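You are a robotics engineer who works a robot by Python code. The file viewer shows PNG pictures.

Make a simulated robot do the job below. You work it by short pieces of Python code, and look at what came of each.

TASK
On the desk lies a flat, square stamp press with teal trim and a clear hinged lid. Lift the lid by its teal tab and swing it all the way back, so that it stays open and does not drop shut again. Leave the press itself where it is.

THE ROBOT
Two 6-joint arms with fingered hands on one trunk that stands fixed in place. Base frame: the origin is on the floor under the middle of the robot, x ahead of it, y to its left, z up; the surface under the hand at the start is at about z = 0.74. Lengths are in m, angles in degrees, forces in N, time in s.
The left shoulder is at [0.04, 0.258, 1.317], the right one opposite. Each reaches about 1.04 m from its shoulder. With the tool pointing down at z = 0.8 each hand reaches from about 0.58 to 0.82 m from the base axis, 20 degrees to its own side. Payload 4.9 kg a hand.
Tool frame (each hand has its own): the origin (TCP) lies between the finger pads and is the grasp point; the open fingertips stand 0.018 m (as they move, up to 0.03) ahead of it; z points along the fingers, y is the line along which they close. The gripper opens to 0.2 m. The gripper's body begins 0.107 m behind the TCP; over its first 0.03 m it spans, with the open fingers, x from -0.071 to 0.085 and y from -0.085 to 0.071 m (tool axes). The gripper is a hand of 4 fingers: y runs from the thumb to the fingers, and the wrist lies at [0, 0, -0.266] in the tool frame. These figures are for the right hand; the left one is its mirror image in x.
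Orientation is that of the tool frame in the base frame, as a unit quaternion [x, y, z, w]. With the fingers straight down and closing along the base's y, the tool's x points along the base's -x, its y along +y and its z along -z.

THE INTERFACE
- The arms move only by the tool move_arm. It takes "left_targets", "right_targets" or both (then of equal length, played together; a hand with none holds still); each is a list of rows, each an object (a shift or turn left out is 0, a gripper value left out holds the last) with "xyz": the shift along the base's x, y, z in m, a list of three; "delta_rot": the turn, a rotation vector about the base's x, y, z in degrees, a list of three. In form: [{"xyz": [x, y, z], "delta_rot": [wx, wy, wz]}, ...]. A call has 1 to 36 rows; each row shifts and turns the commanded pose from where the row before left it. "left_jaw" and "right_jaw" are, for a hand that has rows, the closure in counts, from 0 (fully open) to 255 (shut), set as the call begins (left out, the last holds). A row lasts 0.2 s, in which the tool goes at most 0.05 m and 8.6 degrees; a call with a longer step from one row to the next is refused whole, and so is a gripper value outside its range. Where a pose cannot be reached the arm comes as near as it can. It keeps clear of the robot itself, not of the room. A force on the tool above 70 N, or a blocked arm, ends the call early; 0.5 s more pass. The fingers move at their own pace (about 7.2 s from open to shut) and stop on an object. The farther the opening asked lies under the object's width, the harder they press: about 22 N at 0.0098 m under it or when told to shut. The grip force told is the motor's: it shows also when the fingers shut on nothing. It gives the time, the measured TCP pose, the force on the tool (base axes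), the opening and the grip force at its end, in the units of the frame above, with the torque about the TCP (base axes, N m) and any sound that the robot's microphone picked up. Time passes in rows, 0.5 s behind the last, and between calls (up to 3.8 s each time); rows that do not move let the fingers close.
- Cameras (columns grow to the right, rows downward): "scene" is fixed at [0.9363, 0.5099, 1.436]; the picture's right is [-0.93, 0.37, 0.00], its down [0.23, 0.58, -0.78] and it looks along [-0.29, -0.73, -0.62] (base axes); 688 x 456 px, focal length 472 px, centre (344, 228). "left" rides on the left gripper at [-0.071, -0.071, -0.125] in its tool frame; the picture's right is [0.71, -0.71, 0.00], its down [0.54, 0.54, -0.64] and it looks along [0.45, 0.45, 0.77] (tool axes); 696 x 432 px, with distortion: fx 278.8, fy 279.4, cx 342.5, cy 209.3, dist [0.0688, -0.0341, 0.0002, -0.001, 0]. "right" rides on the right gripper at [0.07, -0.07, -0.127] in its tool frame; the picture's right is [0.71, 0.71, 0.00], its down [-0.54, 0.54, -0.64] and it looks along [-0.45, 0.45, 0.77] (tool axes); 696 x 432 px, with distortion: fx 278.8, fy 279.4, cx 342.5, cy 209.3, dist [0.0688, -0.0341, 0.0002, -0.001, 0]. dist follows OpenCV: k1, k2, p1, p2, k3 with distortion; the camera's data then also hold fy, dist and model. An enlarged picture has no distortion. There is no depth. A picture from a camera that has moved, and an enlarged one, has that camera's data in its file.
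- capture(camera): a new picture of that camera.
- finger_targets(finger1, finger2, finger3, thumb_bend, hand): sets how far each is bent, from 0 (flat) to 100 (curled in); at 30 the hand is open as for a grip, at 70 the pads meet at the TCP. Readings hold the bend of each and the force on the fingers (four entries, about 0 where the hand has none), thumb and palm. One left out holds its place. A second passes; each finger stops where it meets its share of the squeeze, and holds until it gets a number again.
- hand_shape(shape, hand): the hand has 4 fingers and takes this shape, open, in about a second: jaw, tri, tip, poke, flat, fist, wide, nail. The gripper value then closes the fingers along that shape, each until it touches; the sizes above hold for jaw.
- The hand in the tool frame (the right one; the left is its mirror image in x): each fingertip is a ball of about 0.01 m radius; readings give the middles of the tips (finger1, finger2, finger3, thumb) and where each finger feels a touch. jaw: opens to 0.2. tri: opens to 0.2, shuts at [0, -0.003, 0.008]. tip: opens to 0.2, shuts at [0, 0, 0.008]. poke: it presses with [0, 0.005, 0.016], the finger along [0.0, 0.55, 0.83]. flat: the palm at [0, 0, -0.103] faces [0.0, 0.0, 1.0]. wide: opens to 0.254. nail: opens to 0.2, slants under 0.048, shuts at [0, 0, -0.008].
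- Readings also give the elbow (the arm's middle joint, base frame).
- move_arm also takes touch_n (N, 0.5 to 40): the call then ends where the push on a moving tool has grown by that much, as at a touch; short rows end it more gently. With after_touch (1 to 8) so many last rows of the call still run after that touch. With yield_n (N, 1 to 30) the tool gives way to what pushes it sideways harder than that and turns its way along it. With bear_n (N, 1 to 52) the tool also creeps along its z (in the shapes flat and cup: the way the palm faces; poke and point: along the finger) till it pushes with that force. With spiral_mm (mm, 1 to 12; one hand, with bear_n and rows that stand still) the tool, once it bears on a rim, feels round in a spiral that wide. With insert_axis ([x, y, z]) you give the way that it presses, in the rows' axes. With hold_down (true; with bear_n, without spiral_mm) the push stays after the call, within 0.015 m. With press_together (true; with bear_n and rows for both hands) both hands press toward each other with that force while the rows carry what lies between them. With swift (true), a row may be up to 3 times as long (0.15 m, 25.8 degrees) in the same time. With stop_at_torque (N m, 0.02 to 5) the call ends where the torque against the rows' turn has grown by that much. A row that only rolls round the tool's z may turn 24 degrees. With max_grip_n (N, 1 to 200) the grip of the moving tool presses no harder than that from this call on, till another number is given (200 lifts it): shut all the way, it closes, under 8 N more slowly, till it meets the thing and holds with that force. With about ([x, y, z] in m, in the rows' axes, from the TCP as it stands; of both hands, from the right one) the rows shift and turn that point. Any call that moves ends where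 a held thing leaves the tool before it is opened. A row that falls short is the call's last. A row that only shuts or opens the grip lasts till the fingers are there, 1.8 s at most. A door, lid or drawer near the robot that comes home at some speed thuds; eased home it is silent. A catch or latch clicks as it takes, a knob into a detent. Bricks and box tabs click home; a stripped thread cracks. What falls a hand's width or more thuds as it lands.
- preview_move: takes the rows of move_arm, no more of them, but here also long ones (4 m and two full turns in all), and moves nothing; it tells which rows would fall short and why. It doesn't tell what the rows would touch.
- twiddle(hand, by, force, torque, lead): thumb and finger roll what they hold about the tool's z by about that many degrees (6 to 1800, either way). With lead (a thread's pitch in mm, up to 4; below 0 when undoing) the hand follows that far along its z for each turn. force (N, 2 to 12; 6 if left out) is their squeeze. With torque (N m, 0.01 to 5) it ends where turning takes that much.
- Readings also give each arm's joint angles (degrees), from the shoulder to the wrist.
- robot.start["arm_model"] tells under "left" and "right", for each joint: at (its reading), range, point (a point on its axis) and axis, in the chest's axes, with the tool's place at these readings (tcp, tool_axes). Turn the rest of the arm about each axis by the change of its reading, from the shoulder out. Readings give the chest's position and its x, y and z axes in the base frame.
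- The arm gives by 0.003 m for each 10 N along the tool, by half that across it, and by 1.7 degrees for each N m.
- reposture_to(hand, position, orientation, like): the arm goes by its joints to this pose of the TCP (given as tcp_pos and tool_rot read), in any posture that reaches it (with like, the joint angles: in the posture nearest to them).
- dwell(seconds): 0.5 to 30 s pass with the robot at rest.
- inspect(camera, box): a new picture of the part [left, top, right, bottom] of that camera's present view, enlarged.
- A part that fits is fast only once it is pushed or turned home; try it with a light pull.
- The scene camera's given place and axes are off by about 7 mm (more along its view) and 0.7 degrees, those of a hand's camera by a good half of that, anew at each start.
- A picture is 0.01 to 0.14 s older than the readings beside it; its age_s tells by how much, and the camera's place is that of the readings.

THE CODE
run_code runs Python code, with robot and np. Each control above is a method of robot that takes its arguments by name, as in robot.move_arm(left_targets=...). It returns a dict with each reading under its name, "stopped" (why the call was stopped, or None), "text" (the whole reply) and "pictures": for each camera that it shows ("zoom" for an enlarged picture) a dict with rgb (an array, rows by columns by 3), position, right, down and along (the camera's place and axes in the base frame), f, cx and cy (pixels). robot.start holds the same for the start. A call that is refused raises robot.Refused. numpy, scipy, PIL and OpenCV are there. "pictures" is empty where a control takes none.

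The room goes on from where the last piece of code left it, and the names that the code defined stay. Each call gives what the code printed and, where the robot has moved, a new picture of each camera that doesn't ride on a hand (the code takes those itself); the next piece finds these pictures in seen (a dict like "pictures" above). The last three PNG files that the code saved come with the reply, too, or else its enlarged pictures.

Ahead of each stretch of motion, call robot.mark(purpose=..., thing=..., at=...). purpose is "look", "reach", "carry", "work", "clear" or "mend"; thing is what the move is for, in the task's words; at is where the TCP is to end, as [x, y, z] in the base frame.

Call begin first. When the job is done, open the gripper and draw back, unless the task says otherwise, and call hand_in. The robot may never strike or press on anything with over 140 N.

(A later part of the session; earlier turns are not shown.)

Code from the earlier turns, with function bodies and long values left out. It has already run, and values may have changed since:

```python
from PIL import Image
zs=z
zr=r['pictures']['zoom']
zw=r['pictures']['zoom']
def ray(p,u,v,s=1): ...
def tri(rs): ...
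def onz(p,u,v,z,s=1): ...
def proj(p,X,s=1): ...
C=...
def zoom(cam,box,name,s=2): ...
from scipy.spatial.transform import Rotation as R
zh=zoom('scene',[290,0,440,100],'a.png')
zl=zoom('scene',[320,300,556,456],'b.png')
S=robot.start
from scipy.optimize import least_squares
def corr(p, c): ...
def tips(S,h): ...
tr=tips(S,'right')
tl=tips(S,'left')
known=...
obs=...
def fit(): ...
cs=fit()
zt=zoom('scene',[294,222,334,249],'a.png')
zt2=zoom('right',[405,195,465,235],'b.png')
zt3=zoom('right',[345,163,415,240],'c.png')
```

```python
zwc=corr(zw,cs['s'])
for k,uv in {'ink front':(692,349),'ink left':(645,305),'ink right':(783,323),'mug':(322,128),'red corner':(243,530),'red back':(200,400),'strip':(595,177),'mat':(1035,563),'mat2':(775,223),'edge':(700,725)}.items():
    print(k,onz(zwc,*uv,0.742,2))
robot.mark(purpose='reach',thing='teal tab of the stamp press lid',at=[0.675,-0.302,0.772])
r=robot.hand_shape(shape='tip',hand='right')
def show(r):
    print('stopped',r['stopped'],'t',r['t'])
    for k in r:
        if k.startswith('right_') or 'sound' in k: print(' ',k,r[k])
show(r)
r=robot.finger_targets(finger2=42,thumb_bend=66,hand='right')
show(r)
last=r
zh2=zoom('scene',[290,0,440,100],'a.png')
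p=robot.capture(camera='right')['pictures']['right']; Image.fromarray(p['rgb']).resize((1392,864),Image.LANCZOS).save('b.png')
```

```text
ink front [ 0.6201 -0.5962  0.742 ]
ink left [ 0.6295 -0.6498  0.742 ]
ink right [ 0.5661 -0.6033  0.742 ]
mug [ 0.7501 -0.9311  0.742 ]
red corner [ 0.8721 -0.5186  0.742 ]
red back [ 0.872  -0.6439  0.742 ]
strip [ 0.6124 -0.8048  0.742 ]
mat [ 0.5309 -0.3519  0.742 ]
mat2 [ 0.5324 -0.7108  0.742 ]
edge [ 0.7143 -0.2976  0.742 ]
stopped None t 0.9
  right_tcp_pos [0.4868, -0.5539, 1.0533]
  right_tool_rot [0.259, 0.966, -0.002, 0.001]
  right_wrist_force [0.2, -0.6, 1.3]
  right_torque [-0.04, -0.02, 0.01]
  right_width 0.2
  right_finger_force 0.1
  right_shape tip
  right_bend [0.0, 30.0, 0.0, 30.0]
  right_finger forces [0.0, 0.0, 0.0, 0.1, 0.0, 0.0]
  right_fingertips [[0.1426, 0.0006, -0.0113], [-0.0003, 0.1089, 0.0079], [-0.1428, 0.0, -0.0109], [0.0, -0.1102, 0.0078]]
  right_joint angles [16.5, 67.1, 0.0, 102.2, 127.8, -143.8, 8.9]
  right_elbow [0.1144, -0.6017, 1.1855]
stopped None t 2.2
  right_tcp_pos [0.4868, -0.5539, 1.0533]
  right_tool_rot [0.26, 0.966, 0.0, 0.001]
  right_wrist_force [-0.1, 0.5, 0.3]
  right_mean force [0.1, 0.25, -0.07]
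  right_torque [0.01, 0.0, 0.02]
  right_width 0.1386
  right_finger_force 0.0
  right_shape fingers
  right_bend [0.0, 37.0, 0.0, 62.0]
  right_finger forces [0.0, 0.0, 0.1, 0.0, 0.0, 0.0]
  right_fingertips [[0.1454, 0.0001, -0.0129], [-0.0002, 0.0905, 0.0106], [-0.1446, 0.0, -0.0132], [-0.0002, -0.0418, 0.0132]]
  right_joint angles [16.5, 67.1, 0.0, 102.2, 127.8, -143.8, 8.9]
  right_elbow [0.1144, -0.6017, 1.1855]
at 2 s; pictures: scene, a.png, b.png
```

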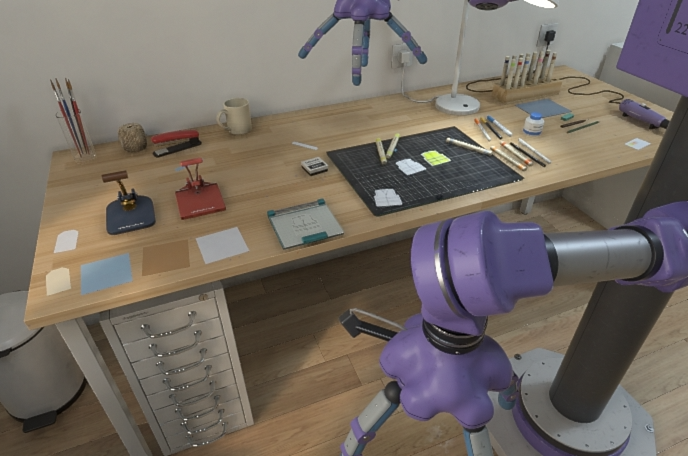

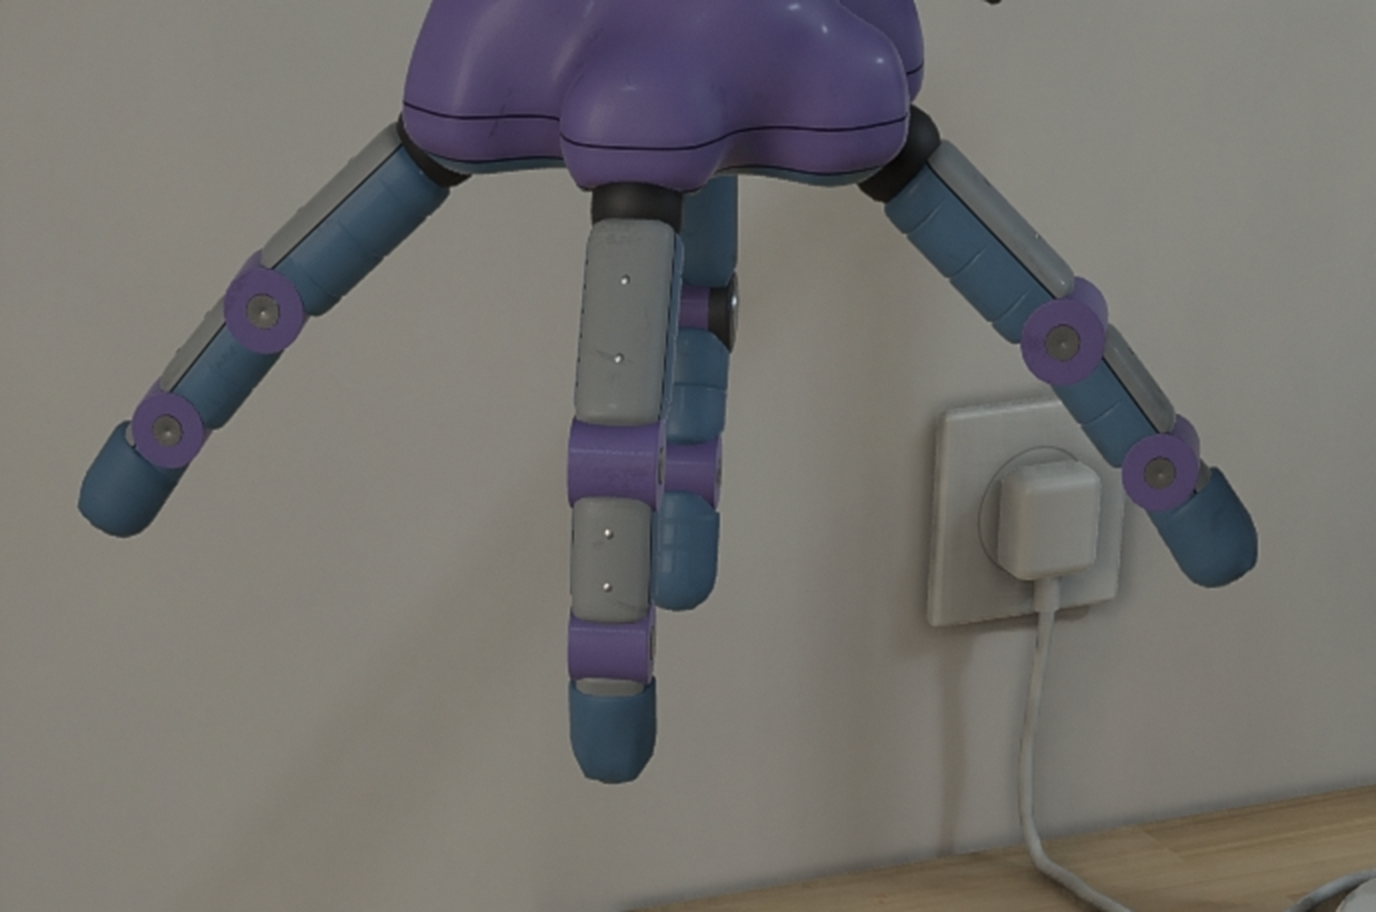

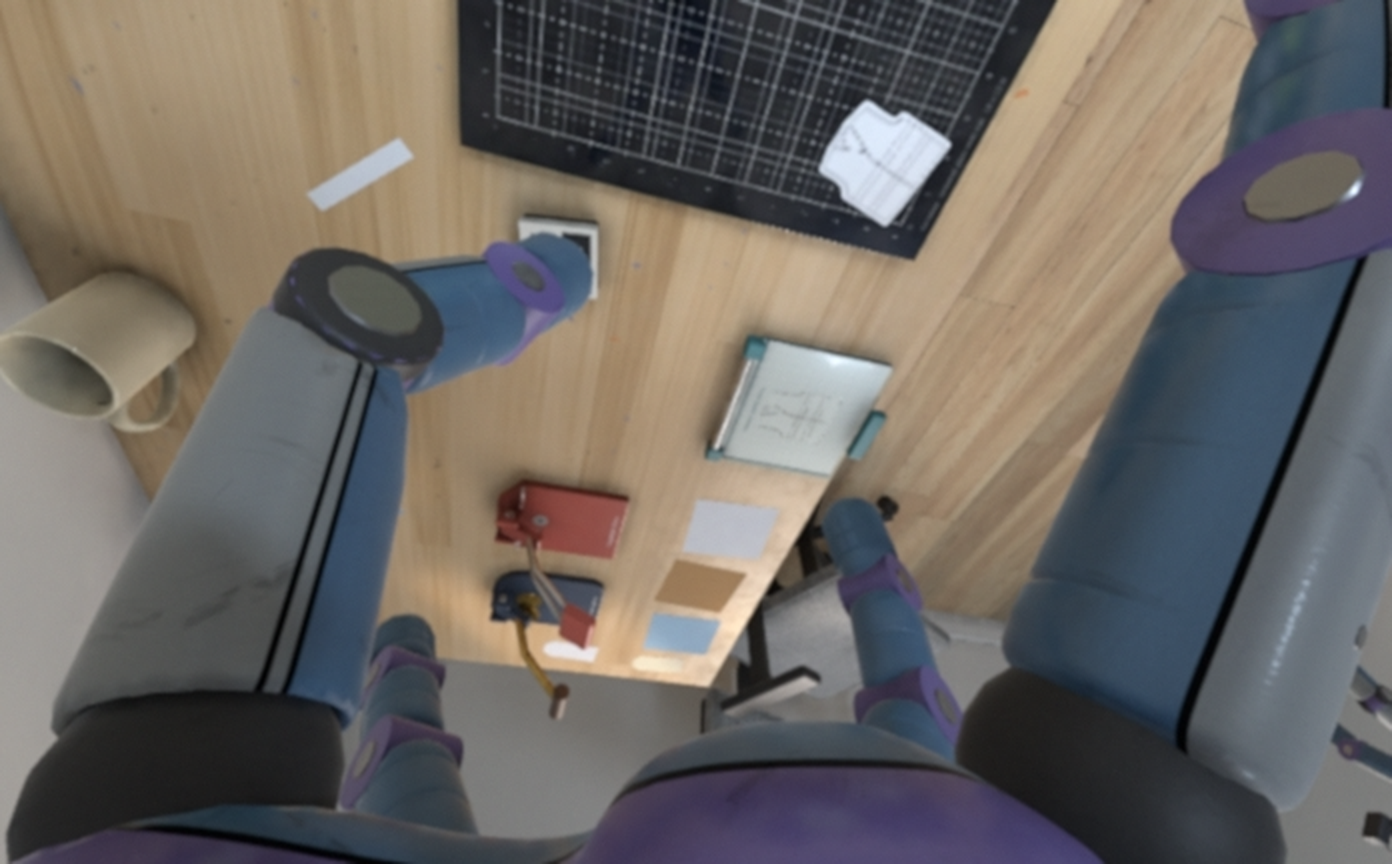

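```python
r=robot.capture(camera='right'); print(r['text']); 
# finger joints in the tool frame from the side views
Rm=R.from_quat(S['right_tool_rot']).as_matrix(); P=np.array(S['right_tcp_pos'])
def intool(p,uv,yoff):
    o,d=ray(corr(p,cs['s']),*uv,2); o=Rm.T@(o-P); d=Rm.T@d
    return o+d*(yoff-o[1])/d[1]
print('bend30',intool(zh,(1020,377),.011),intool(zh,(1061,536),.010),intool(zh,(1072,622),0), intool(zh,(301,348),.011),intool(zh,(257,497),.010),intool(zh,(254,583),0))
print('bend0',intool(zh2,(1062,343),.011),intool(zh2,(1159,473),.010),intool(zh2,(1215,546),0), intool(zh2,(262,311),.011),intool(zh2,(166,431),.010),intool(zh2,(121,497),0))
print('base',intool(zh,(895,150),0))
```

```text
taken
bend30 [ 0.0923  0.011  -0.0575] [ 0.1056  0.01   -0.0179] [0.1099 0.     0.0076] [-0.0929  0.011  -0.0577] [-0.1063  0.01   -0.0189] [-0.1101  0.      0.0073]
bend0 [ 0.1023  0.011  -0.0662] [ 0.1292  0.01   -0.0349] [ 0.1452  0.     -0.0138] [-0.1028  0.011  -0.0665] [-0.13   0.01  -0.035] [-0.1456  0.     -0.0141]
base [ 0.0572  0.     -0.1077]
at 2 s; pictures: none, as the robot has not moved
```

```python
yaw=np.radians(1.0)
def axes():
    return np.array([np.cos(yaw),np.sin(yaw),0]),np.array([-np.sin(yaw),np.cos(yaw),0]),np.array([0,0,1.])
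lam=3.6; pc=np.array([0,0.0295,0.0105])
def handpose(X,phi):
    a,f,u=axes()
    R0=R.from_matrix(np.stack([f,a,-u],1))
    Q=R.from_rotvec(a*np.radians(phi-90))*R0*R.from_rotvec([-np.radians(lam),0,0])
    return np.array(X)-Q.apply(pc),Q
H=np.array([0.7069,-0.4445,0.754]); rc,nc=0.1435,0.007
def arc(th):
    a,f,u=axes(); t=np.radians(th)
    return H+rc*(np.cos(t)*f+np.sin(t)*u)+nc*(-np.sin(t)*f+np.cos(t)*u)
def rows(cur,poses):
    out=[];p,q=cur
    for P2,Q2 in poses:
        out.append({'xyz':[float(v) for v in P2-p],'delta_rot':[float(v) for v in np.degrees((Q2*q.inv()).as_rotvec())]});p,q=P2,Q2
    return out
cmd=(np.array(last['right_tcp_pos']),R.from_quat(last['right_tool_rot']))
def ease(n): 
    s=np.arange(1,n+1)/n; return s*s*(3-2*s)
def glide(cur,goal,n,via=None):
    p,q=cur;P2,Q2=goal; rv=(Q2*q.inv()).as_rotvec()
    via=(p+P2)/2 if via is None else np.array(via)
    return [((1-s)**2*p+2*s*(1-s)*via+s*s*P2,R.from_rotvec(rv*s)*q) for s in ease(n)]
pre=handpose(arc(0)+np.array([0,0.012,0.045]),75)
print(pre[0],pre[1].as_quat())
app=glide(cmd,pre,15,via=[0.63,-0.34,0.97])
sw=[handpose(arc(t),75+18*t/176) for t in np.linspace(0,176,17)]
print(max(np.linalg.norm(x['xyz']) for x in rows(cmd,app)),max(np.linalg.norm(x['delta_rot']) for x in rows(cmd,app)))
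r=robot.preview_move(right_targets=rows(cmd,app+sw)); print(r['text'])
```

```text
[ 0.6743 -0.2873  0.8143] [ 0.6916  0.7097 -0.0692  0.1149]
0.04188924137706994 6.010892370882143
right hand would fall short: row 4, 5, 6, 7 (row 4: joint 5 at its end (1 is at the shoulder); short by 0.038 m and 4.0 degrees; another posture of the arm reaches the last pose)
right fingertips at the last pose, as now bent (base frame): [[0.676, -0.445, 0.786], [0.771, -0.587, 0.761], [0.681, -0.735, 0.771], [0.639, -0.589, 0.749]]
at 2 s; pictures: scene
```

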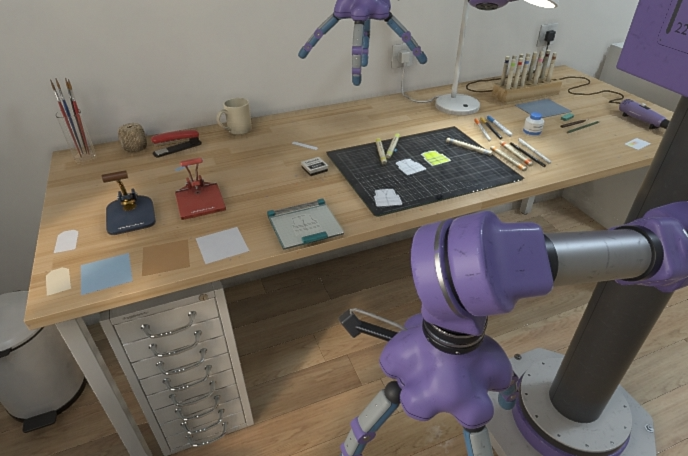

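```python
M=S['arm_model']['right']; chest=np.array(S['chest position'])
idx=[0,1,3,4,5,6]
at=np.array(M['at'])[idx]; rng=np.array(M['range'])[idx]; pts=np.array(M['point'])[idx]; ax=np.array(M['axis'])[idx]; ax/=np.linalg.norm(ax,axis=1)[:,None]
T0=R.from_quat(S['right_tool_rot']).as_matrix()
def fk(q):
    Rr=np.eye(3);t=np.zeros(3)
    for i in range(6):
        Ri=R.from_rotvec(ax[i]*np.radians(q[i]-at[i])).as_matrix()
        t=t+Rr@(pts[i]-Ri@pts[i]);Rr=Rr@Ri
    return chest+t+Rr@np.array(M['tcp']),Rr@T0
def ik(pose,q0):
    def res(q):
        p,m=fk(q); return np.r_[(p-pose[0]),0.3*R.from_matrix(m@pose[1].as_matrix().T).as_rotvec()]
    s=least_squares(res,np.clip(q0,rng[:,0]+.01,rng[:,1]-.01),bounds=(rng[:,0],rng[:,1]),max_nfev=60)
    return s.x,np.linalg.norm(s.fun)
q=at.copy()
for i,ps in enumerate(app+sw):
    q,e=ik(ps,q); print(i+1,np.round(q),round(e,4))
rs=np.random.RandomState(0); sols=[]
for k in range(30):
    q,e=ik(pre,rs.uniform(rng[:,0],rng[:,1]))
    if e<1e-3 and not any(np.abs(q-s).max()<2 for s in sols): sols.append(q)
print(np.round(sols))
```

```text
1 [  18.   65.  102.  128. -147.   12.] 0.0
2 [  20.   59.  103.  130. -155.   21.] 0.0
3 [  22.   53.  103.  131. -164.   32.] 0.0025
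4 [  22.   47.  104.  125. -164.   36.] 0.0118
5 [  23.   39.  104.  116. -164.   39.] 0.0203
6 [  24.   30.  102.  103. -164.   40.] 0.0244
7 [  26.   20.   99.   89. -164.   41.] 0.0188
8 [  28.   12.   95.   78. -164.   43.] 0.0031
9 [  29.    6.   91.   61. -153.   38.] 0.0
10 [  29.    2.   86.   47. -143.   35.] 0.0
11 [  30.   -0.   82.   38. -136.   35.] 0.0
12 [  30.   -2.   78.   31. -130.   36.] 0.0
13 [  31.   -3.   75.   27. -126.   38.] 0.0
14 [  31.   -4.   72.   24. -123.   39.] 0.0
15 [  31.   -4.   71.   23. -122.   39.] 0.0
16 [  30.   -3.   66.   20. -113.   36.] 0.0
17 [  31.   -2.   70.   25. -119.   37.] 0.0
18 [  31.   -0.   73.   30. -124.   39.] 0.0
19 [  32.    2.   75.   36. -129.   41.] 0.0
20 [  33.    5.   76.   43. -133.   43.] 0.0
21 [  34.    8.   77.   49. -136.   45.] 0.0
22 [  35.   11.   77.   54. -138.   46.] 0.0
23 [  36.   15.   76.   58. -138.   45.] 0.0
24 [  37.   18.   74.   61. -136.   43.] 0.0
25 [  38.   21.   71.   63. -133.   39.] 0.0
26 [  39.   24.   67.   63. -129.   35.] 0.0
27 [  39.   26.   63.   62. -124.   30.] 0.0
28 [  40.   27.   58.   61. -119.   25.] 0.0
29 [  42.   28.   51.   59. -113.   19.] 0.0
30 [  44.   28.   44.   56. -107.   13.] 0.0
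31 [  47.   28.   36.   53. -101.    7.] 0.0
32 [ 51.  27.  24.  49. -92.   0.] 0.0
[[  31.   -4.   71.   23. -122.   39.]
 [  31.   -4.   71.  119.  122.  135.]]
at 2 s; pictures: none, as the robot has not moved
```

```python
for via in (None,[0.60,-0.44,0.92],[0.62,-0.44,0.93]):
    app=glide(cmd,pre,15,via=via)
    q=at.copy();o=[]
    for ps in app:
        q,e=ik(ps,q);o.append((int(q[4]),round(e,3)))
    print(via,o)
    print(robot.preview_move(right_targets=rows(cmd,app+sw))['text'])
```

```text
None [(-144, np.float64(0.0)), (-148, np.float64(0.0)), (-153, np.float64(0.0)), (-160, np.float64(0.0)), (-163, np.float64(0.002)), (-163, np.float64(0.005)), (-163, np.float64(0.002)), (-158, np.float64(0.0)), (-150, np.float64(0.0)), (-142, np.float64(0.0)), (-135, np.float64(0.0)), (-129, np.float64(0.0)), (-125, np.float64(0.0)), (-122, np.float64(0.0)), (-121, np.float64(0.0))]
right hand would fall short: row 6 (row 6: joint 5 at its end (1 is at the shoulder); short by 0.026 m and 4.0 degrees; another posture of the arm reaches the last pose)
right fingertips at the last pose, as now bent (base frame): [[0.676, -0.445, 0.786], [0.771, -0.587, 0.761], [0.681, -0.735, 0.771], [0.639, -0.589, 0.749]]
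[0.6, -0.44, 0.92] [(-145, np.float64(0.0)), (-148, np.float64(0.0)), (-154, np.float64(0.0)), (-159, np.float64(0.0)), (-163, np.float64(0.0)), (-163, np.float64(0.0)), (-159, np.float64(0.0)), (-153, np.float64(0.0)), (-146, np.float64(0.0)), (-139, np.float64(0.0)), (-133, np.float64(0.0)), (-128, np.float64(0.0)), (-125, np.float64(0.0)), (-122, np.float64(0.0)), (-121, np.float64(0.0))]
every row is in reach
right fingertips at the last pose, as now bent (base frame): [[0.676, -0.445, 0.786], [0.771, -0.587, 0.761], [0.681, -0.735, 0.771], [0.639, -0.589, 0.749]]
[0.62, -0.44, 0.93] [(-145, np.float64(0.0)), (-150, np.float64(0.0)), (-156, np.float64(0.0)), (-163, np.float64(0.0)), (-163, np.float64(0.002)), (-163, np.float64(0.002)), (-160, np.float64(0.0)), (-153, np.float64(0.0)), (-145, np.float64(0.0)), (-139, np.float64(0.0)), (-133, np.float64(0.0)), (-128, np.float64(0.0)), (-124, np.float64(0.0)), (-122, np.float64(0.0)), (-121, np.float64(0.0))]
every row is in reach
right fingertips at the last pose, as now bent (base frame): [[0.676, -0.445, 0.786], [0.771, -0.587, 0.761], [0.681, -0.735, 0.771], [0.639, -0.589, 0.749]]
at 2 s; pictures: scene
```

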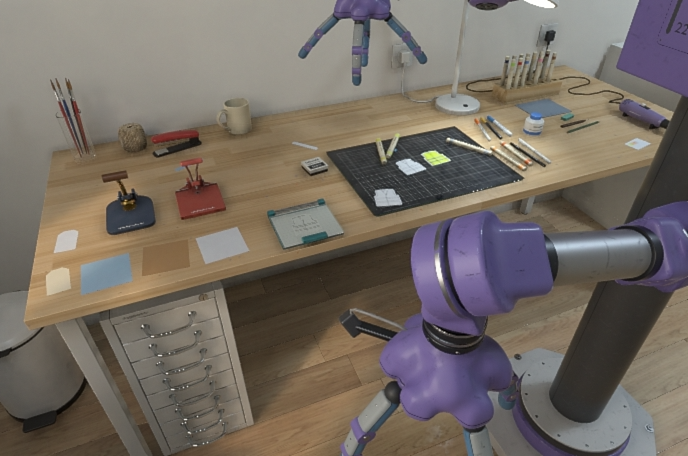

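```python
app=glide(cmd,pre,15,via=[0.60,-0.43,0.895])
t=robot.preview_move(right_targets=rows(cmd,app))['text']; print(t)
assert 'every row' in t
robot.mark(purpose='reach',thing='teal tab of the stamp press lid',at=[float(v) for v in pre[0]])
r=robot.move_arm(right_targets=rows(cmd,app),max_grip_n=4); cmd=pre; show(r); last=r
p1=robot.capture(camera='right')['pictures']['right']; Image.fromarray(p1['rgb']).resize((1392,864),Image.LANCZOS).save('b.png')
zs2=zoom('scene',[240,140,420,260],'a.png')
```

```text
every row is in reach
right fingertips at the last pose, as now bent (base frame): [[0.671, -0.144, 0.789], [0.766, -0.287, 0.809], [0.676, -0.424, 0.864], [0.634, -0.292, 0.798]]
stopped None t 5.7
  right_tcp_pos [0.6731, -0.2877, 0.8127]
  right_tool_rot [0.69, 0.711, -0.07, 0.113]
  right_wrist_force [-0.3, 0.5, 0.0]
  right_torque [-0.03, 0.03, 0.02]
  right_width 0.1335
  right_finger_force 0.2
  right_shape fingers
  right_bend [0.0, 39.0, 0.0, 66.0]
  right_finger forces [0.0, 0.1, 0.0, 0.0, 0.0, 0.0]
  right_fingertips [[0.1464, -0.0004, -0.013], [-0.0001, 0.0869, 0.0099], [-0.1461, 0.0005, -0.0128], [0.0006, -0.0194, 0.0082]]
  right_joint angles [31.4, -4.2, 0.0, 70.8, 23.4, -122.2, 39.2]
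  right_elbow [0.2622, -0.23, 1.0138]
at 6 s; pictures: scene, b.png, a.png
```

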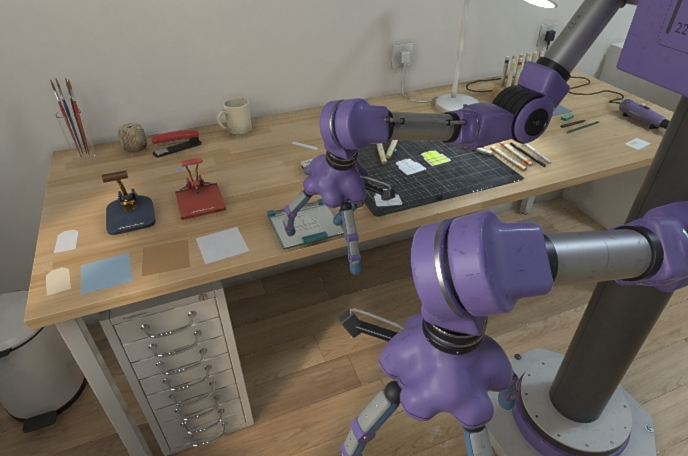

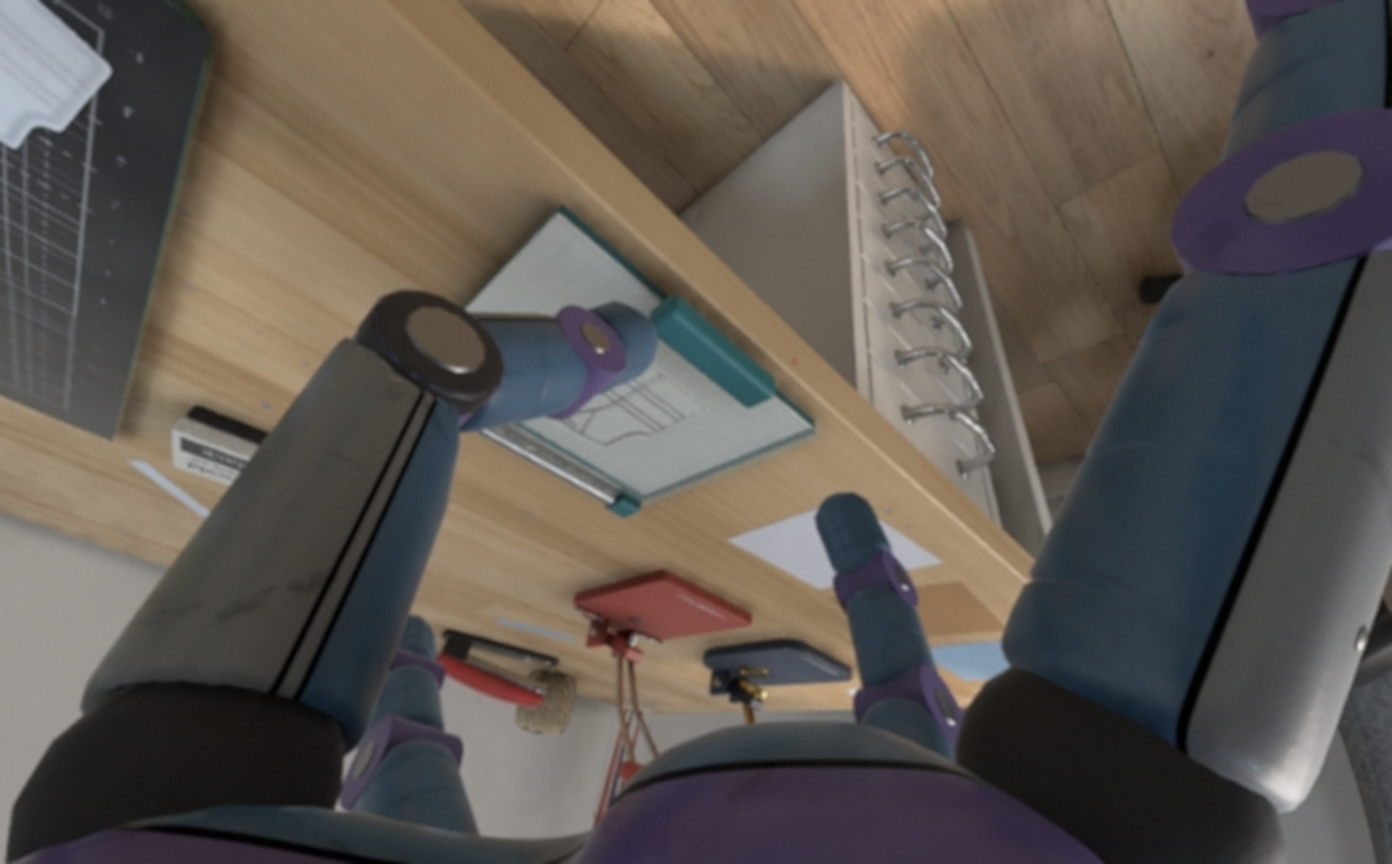

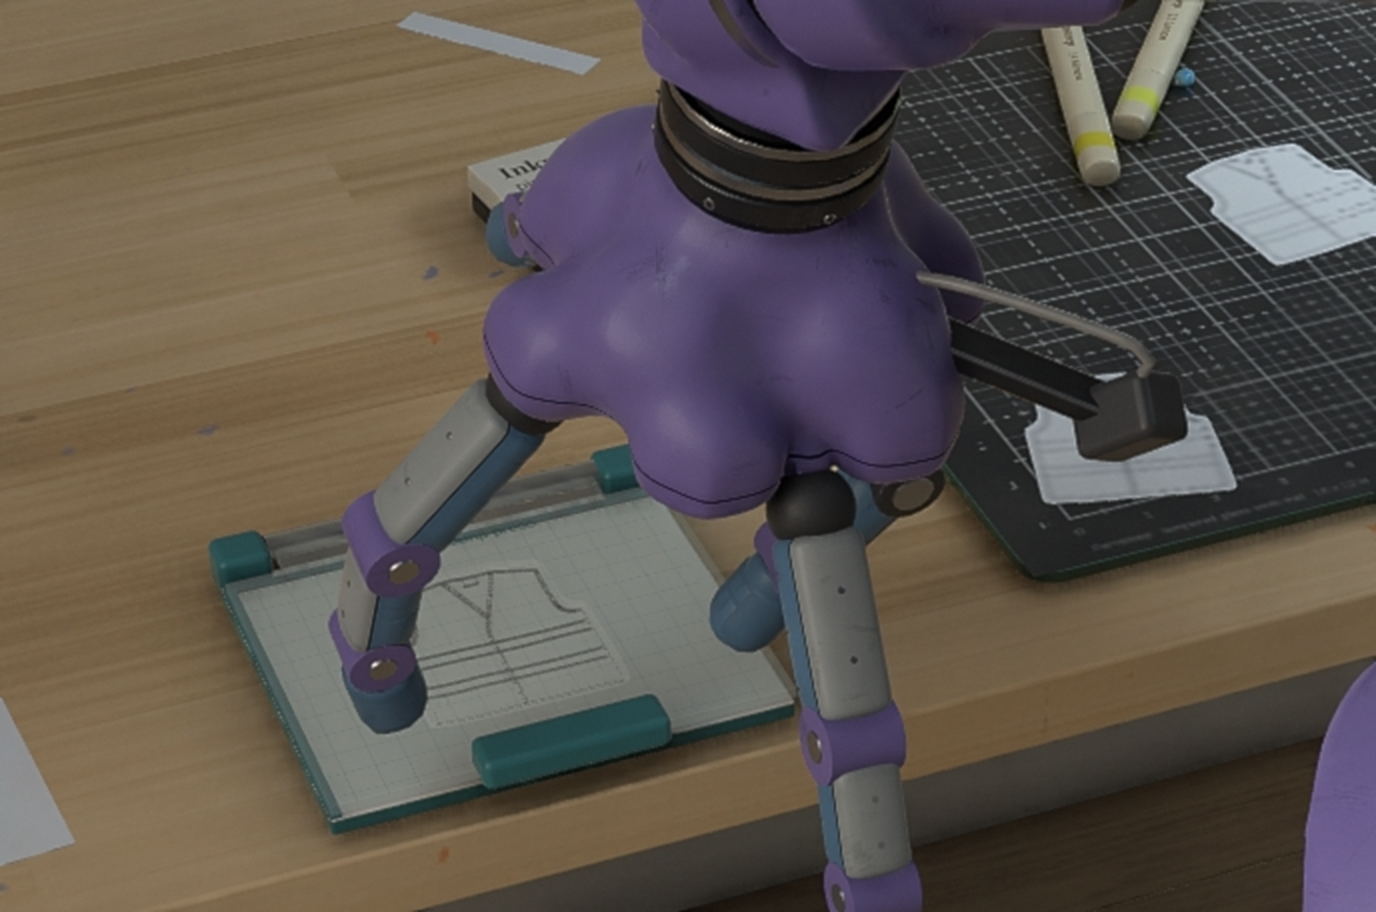

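```python
zr2=zoom('right',[225,95,425,265],'a.png')
zr3=zoom('right',[310,138,420,222],'b.png')
zs3=zoom('scene',[275,195,395,280],'c.png')
print({k:v for k,v in zr2.items() if k!='rgb'})
t2=tips(last,'right')
for X in t2: print(X,proj(corr(zs3,cs['s']),X,2),proj(corr(zr2,cs['r']),X,2))
for k,(a,b) in C.items():
    x,e=tri([ray(corr(zs,cs['s']),*a,2),ray(corr(zr,cs['r']),*b,2)]);print(k,x,proj(corr(zr2,cs['r']),x,2).round(),proj(corr(zr3,cs['r']),x,2).round())
```

```text
{'position': array([ 0.5971, -0.1883,  0.9122]), 'right': array([ 0.6907,  0.709 , -0.1428]), 'down': array([ 0.5111, -0.3388,  0.7899]), 'along': array([ 0.5116, -0.6185, -0.5964]), 'f': 719.4, 'cx': 391.7, 'cy': 291.1, 'age_s': 0.042}
[ 0.6687 -0.143   0.7875] [920.3382 800.1548] [2454.4188 -715.6462]
[ 0.7604 -0.2871  0.8081] [225.4589 388.5633] [1170.1489  837.8401]
[ 0.6759 -0.4255  0.8627] [ 399.205 -255.052] [  63.6084 1141.2846]
[ 0.6543 -0.2899  0.8035] [714.177  280.8716] [608.43  400.266]
shL [ 0.7288 -0.4081  0.7506] [573. 663.] [ 39. 898.]
shR [ 0.6836 -0.4065  0.7506] [398. 547.] [-315.  664.]
bL [ 0.7366 -0.341   0.7503] [833. 569.] [563. 709.]
bR [ 0.6764 -0.3407  0.7498] [584. 374.] [ 60. 316.]
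V [ 0.7057 -0.3891  0.7497] [543. 571.] [-22. 713.]
base-x top [ 0.6305 -0.3122  0.7485] [456.  74.] [-197. -289.]
base-x bot [ 0.6306 -0.3123  0.7434] [466.  53.] [-176. -331.]
rail+x [ 0.7772 -0.3094  0.7505] [1108.  624.] [1117.  820.]
blk+x top [ 0.7731 -0.4427  0.76  ] [617. 832.] [ 128. 1239.]
blk-x top [ 0.6406 -0.445   0.7592] [ 85. 536.] [-944.  642.]
tabtop [ 0.7045 -0.3053  0.7659] [850. 457.] [597. 483.]
tab top front +x [ 0.7326 -0.2996  0.7657] [997. 540.] [893. 652.]
tab top front -x [ 0.6761 -0.2993  0.7651] [745. 321.] [384. 209.]
tab top back -x [ 0.6767 -0.3102  0.7663] [693. 364.] [280. 296.]
tab top back +x [ 0.7331 -0.3107  0.7659] [944. 568.] [786. 707.]
text I [ 0.7339 -0.4222  0.7569] [544. 719.] [ -20. 1011.]
text s [ 0.6785 -0.423   0.7569] [320. 588.] [-471.  749.]
at 6 s; pictures: a.png, b.png, c.png
```

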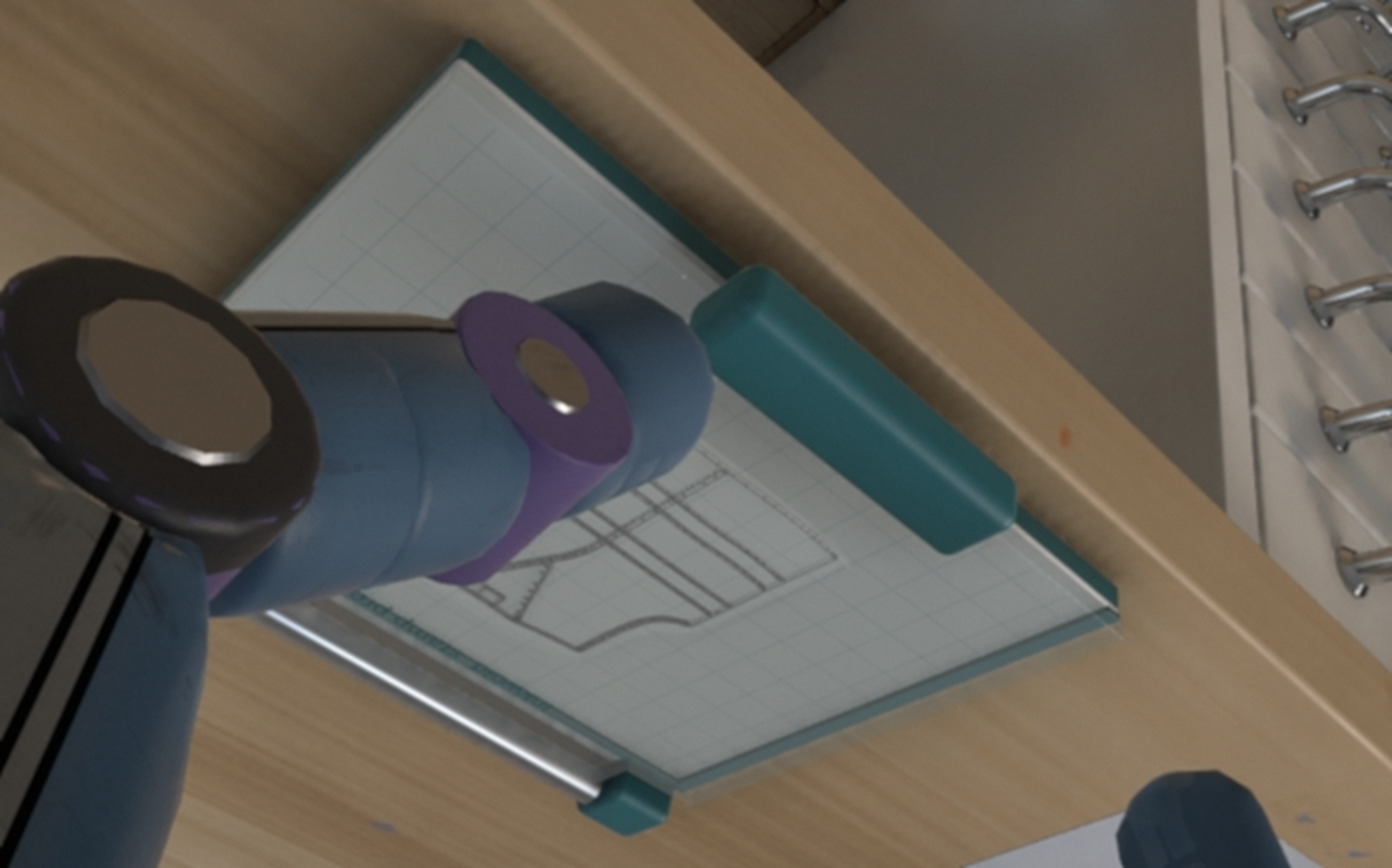

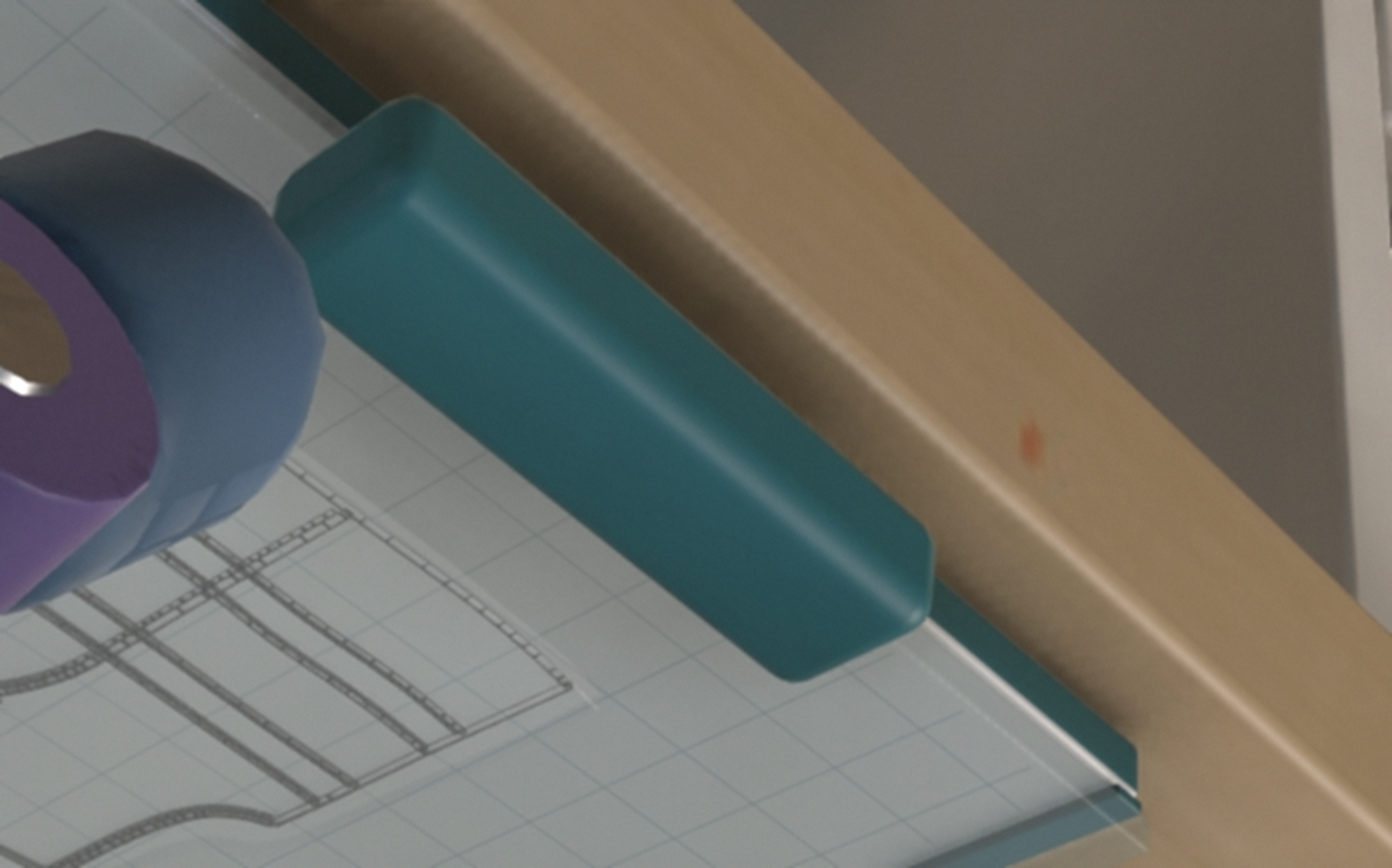

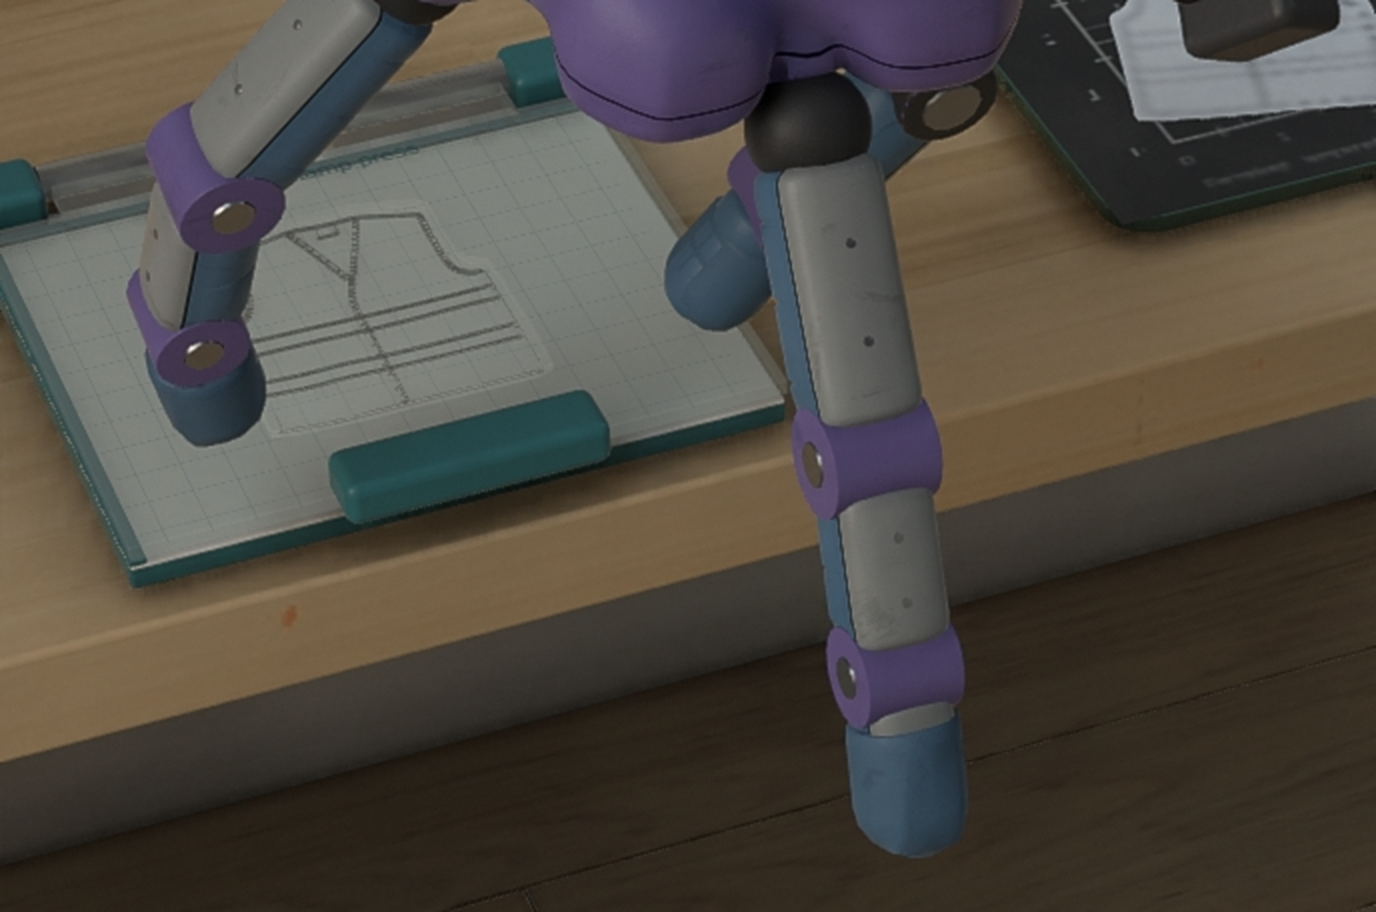

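```python
known+= [('s',zs3,t2[0],(911,800)),('s',zs3,t2[3],(717,279)),('r',zr2,t2[3],(610,388))]
obs['shL'].append(('r',zr2,(580,650))); obs['bL'].append(('r',zr2,(836,558)))
obs['base-x top'].append(('r',zr2,(461,60))); obs['rail+x'].append(('r',zr2,(1114,615))); obs['V'].append(('r',zr2,(551,559)))
obs['base-x bot']=[('s',zs,(1131,617)),('r',zr,(1160,224)),('r',zr2,(470,38))]
obs['blk+x top']=[('s',zs,(295,362)),('r',zr,(262,697)),('r',zr2,(625,817))]
obs['spot']=[('s',zs,(607,826)),('r',zr2,(1066,436))]
obs['spot2']=[('s',zs,(253,188)),('r',zr2,(384,827))]
cs=fit()
for k,l in obs.items():
    x,e=tri([ray(corr(p,cs[c]),*uv,2) for c,p,uv in l]);print(k,x,np.round(e,4))
for k in ['blk-x top','tabtop']:
    a,b=C[k];x,e=tri([ray(corr(zs,cs['s']),*a,2),ray(corr(zr,cs['r']),*b,2)]);print(k,x,np.round(e,4))
print('f2',tri([ray(corr(zs3,cs['s']),212,393,2),ray(corr(zr2,cs['r']),1196,846,2)]),t2[1])
print('lid corner +x',tri([ray(corr(zr3,cs['r']),1147,850,2),ray(corr(zr,cs['r']),857,815,2),ray(corr(zs,cs['s']),436,750,2)]))
print('lid corner -x',tri([ray(corr(zr2,cs['r']),447,97,2),ray(corr(zr,cs['r']),1187,258,2),ray(corr(zs,cs['s']),1134,573,2)]))
# rounded box fit to the tab's outlines
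import cv2
def outline(p,seed,poly):
    im=cv2.resize(p['rgb'],None,fx=2,fy=2,interpolation=cv2.INTER_CUBIC)
    return im
sil=[(corr(zr3,cs['r']),[(276,205),(300,170),(380,108),(415,96),(440,108),(600,243),(800,418),(920,520),(934,560),(930,615),(880,648),(795,682),(770,672),(550,497),(350,338)]),
(corr(zt2,cs['r']),[(722,209),(790,220),(848,231),(868,262),(879,297),(740,525),(598,748),(530,742),(468,728),(441,668),(570,445),(700,222)]),
(corr(zt,cs['s']),[(289,545),(310,505),(680,411),(1040,320),(1075,340),(1127,430),(1130,500),(1110,532),(750,626),(385,718),(345,703),(295,600)])]
def rbox(X,c,h,rr,yw):
    q=R.from_euler('z',-yw).apply(X-c); d=np.abs(q)-(h-rr)
    return np.linalg.norm(np.maximum(d,0),axis=1)+np.minimum(d.max(1),0)-rr
def res(v):
    out=[]
    for p,l in sil:
        for uv in l:
            o,d=ray(p,*uv,2); t0=(v[:3]-o)@d
            X=o+np.outer(t0+np.linspace(-.045,.045,901),d)
            out.append(rbox(X,v[:3],v[3:6],v[6],v[7]).min())
    return np.array(out)*1000
s=least_squares(res,[.7045,-.304,.759,.03,.008,.005,.003,.017],x_scale=.001,diff_step=None)
print(s.x,np.degrees(s.x[7]),np.std(s.fun)); tab=s.x
# hinge rod: middle of its outline in the views
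def plane(p,a,b):
    o,d1=ray(p,*a,2);_,d2=ray(p,*b,2);n=np.cross(d1,d2);n/=np.linalg.norm(n);return n,n@o
pl=[plane(corr(zt3,cs['r']),(633,185),(444,680)),plane(corr(zs,cs['s']),(345,363),(833,250)),plane(corr(zr2,cs['r']),(275,610),(597,788))]
for x in (0.65,0.707,0.765):
    A=np.array([n[1:] for n,_ in pl]);b=np.array([d-n[0]*x for n,d in pl]);y=np.linalg.lstsq(A,b,rcond=None)[0];print(x,y,A@y-b)
zr4=zoom('right',[275,225,335,265],'a.png')
zs4=zoom('scene',[262,202,292,222],'b.png')
```

```text
cost 11.297724015235255 scene [-0.0106 -0.0012  0.0007] [ 0.6613 -0.6318 -0.1398] hand [ 0.0019  0.0007 -0.0028] [0.287  0.1454 0.0859]
shL [ 0.7292 -0.4065  0.7502] [0.0003 0.0003 0.0003]
shR [ 0.6839 -0.4051  0.7504] [0.0002 0.0002]
bL [ 0.7368 -0.3396  0.7503] [0.0002 0.0002 0.0002]
bR [ 0.6765 -0.3392  0.7498] [0.0001 0.0001]
V [ 0.706  -0.3875  0.7495] [0.0002 0.0001 0.0002]
base-x top [ 0.6302 -0.3108  0.7487] [0.0003 0.0002 0.0003]
rail+x [ 0.7776 -0.3075  0.7507] [0.0003 0.0006 0.0004]
text I [ 0.7343 -0.4208  0.7567] [0.0004 0.0004]
text s [ 0.6788 -0.4217  0.7567] [0.0006 0.0006]
base-x bot [ 0.6302 -0.3109  0.7436] [0.0005 0.0003 0.0004]
blk+x top [ 0.7738 -0.4411  0.7592] [0.0006 0.0006 0.0008]
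spot [ 0.7485 -0.2978  0.734 ] [0.0002 0.0002]
spot2 [ 0.7609 -0.5366  0.7419] [0.0004 0.0004]
blk-x top [ 0.6408 -0.4438  0.7589] [0. 0.]
tabtop [ 0.7046 -0.3037  0.766 ] [0.0005 0.0005]
f2 (array([ 0.7643, -0.2838,  0.8102]), [np.float64(0.000624563101796592), np.float64(0.0006245631017965547)]) [ 0.7604 -0.2871  0.8081]
lid corner +x (array([ 0.7791, -0.3067,  0.7559]), [np.float64(0.0003659701791466778), np.float64(0.0007417674687013035), np.float64(0.0007581284276786043)])
lid corner -x (array([ 0.6299, -0.3102,  0.7561]), [np.float64(0.001222871562867298), np.float64(0.0011859205926369302), np.float64(0.0006945288158698599)])
[ 0.7048 -0.3035  0.7611  0.0298  0.0077  0.0052  0.0023  0.019 ] 1.0875518777783644 0.1334851073818631
0.65 [-0.4453  0.755 ] [-0.     -0.0001 -0.0001]
0.707 [-0.4441  0.7548] [0.     0.0002 0.0002]
0.765 [-0.4429  0.7547] [0.     0.0005 0.0005]
at 6 s; pictures: a.png, b.png
```

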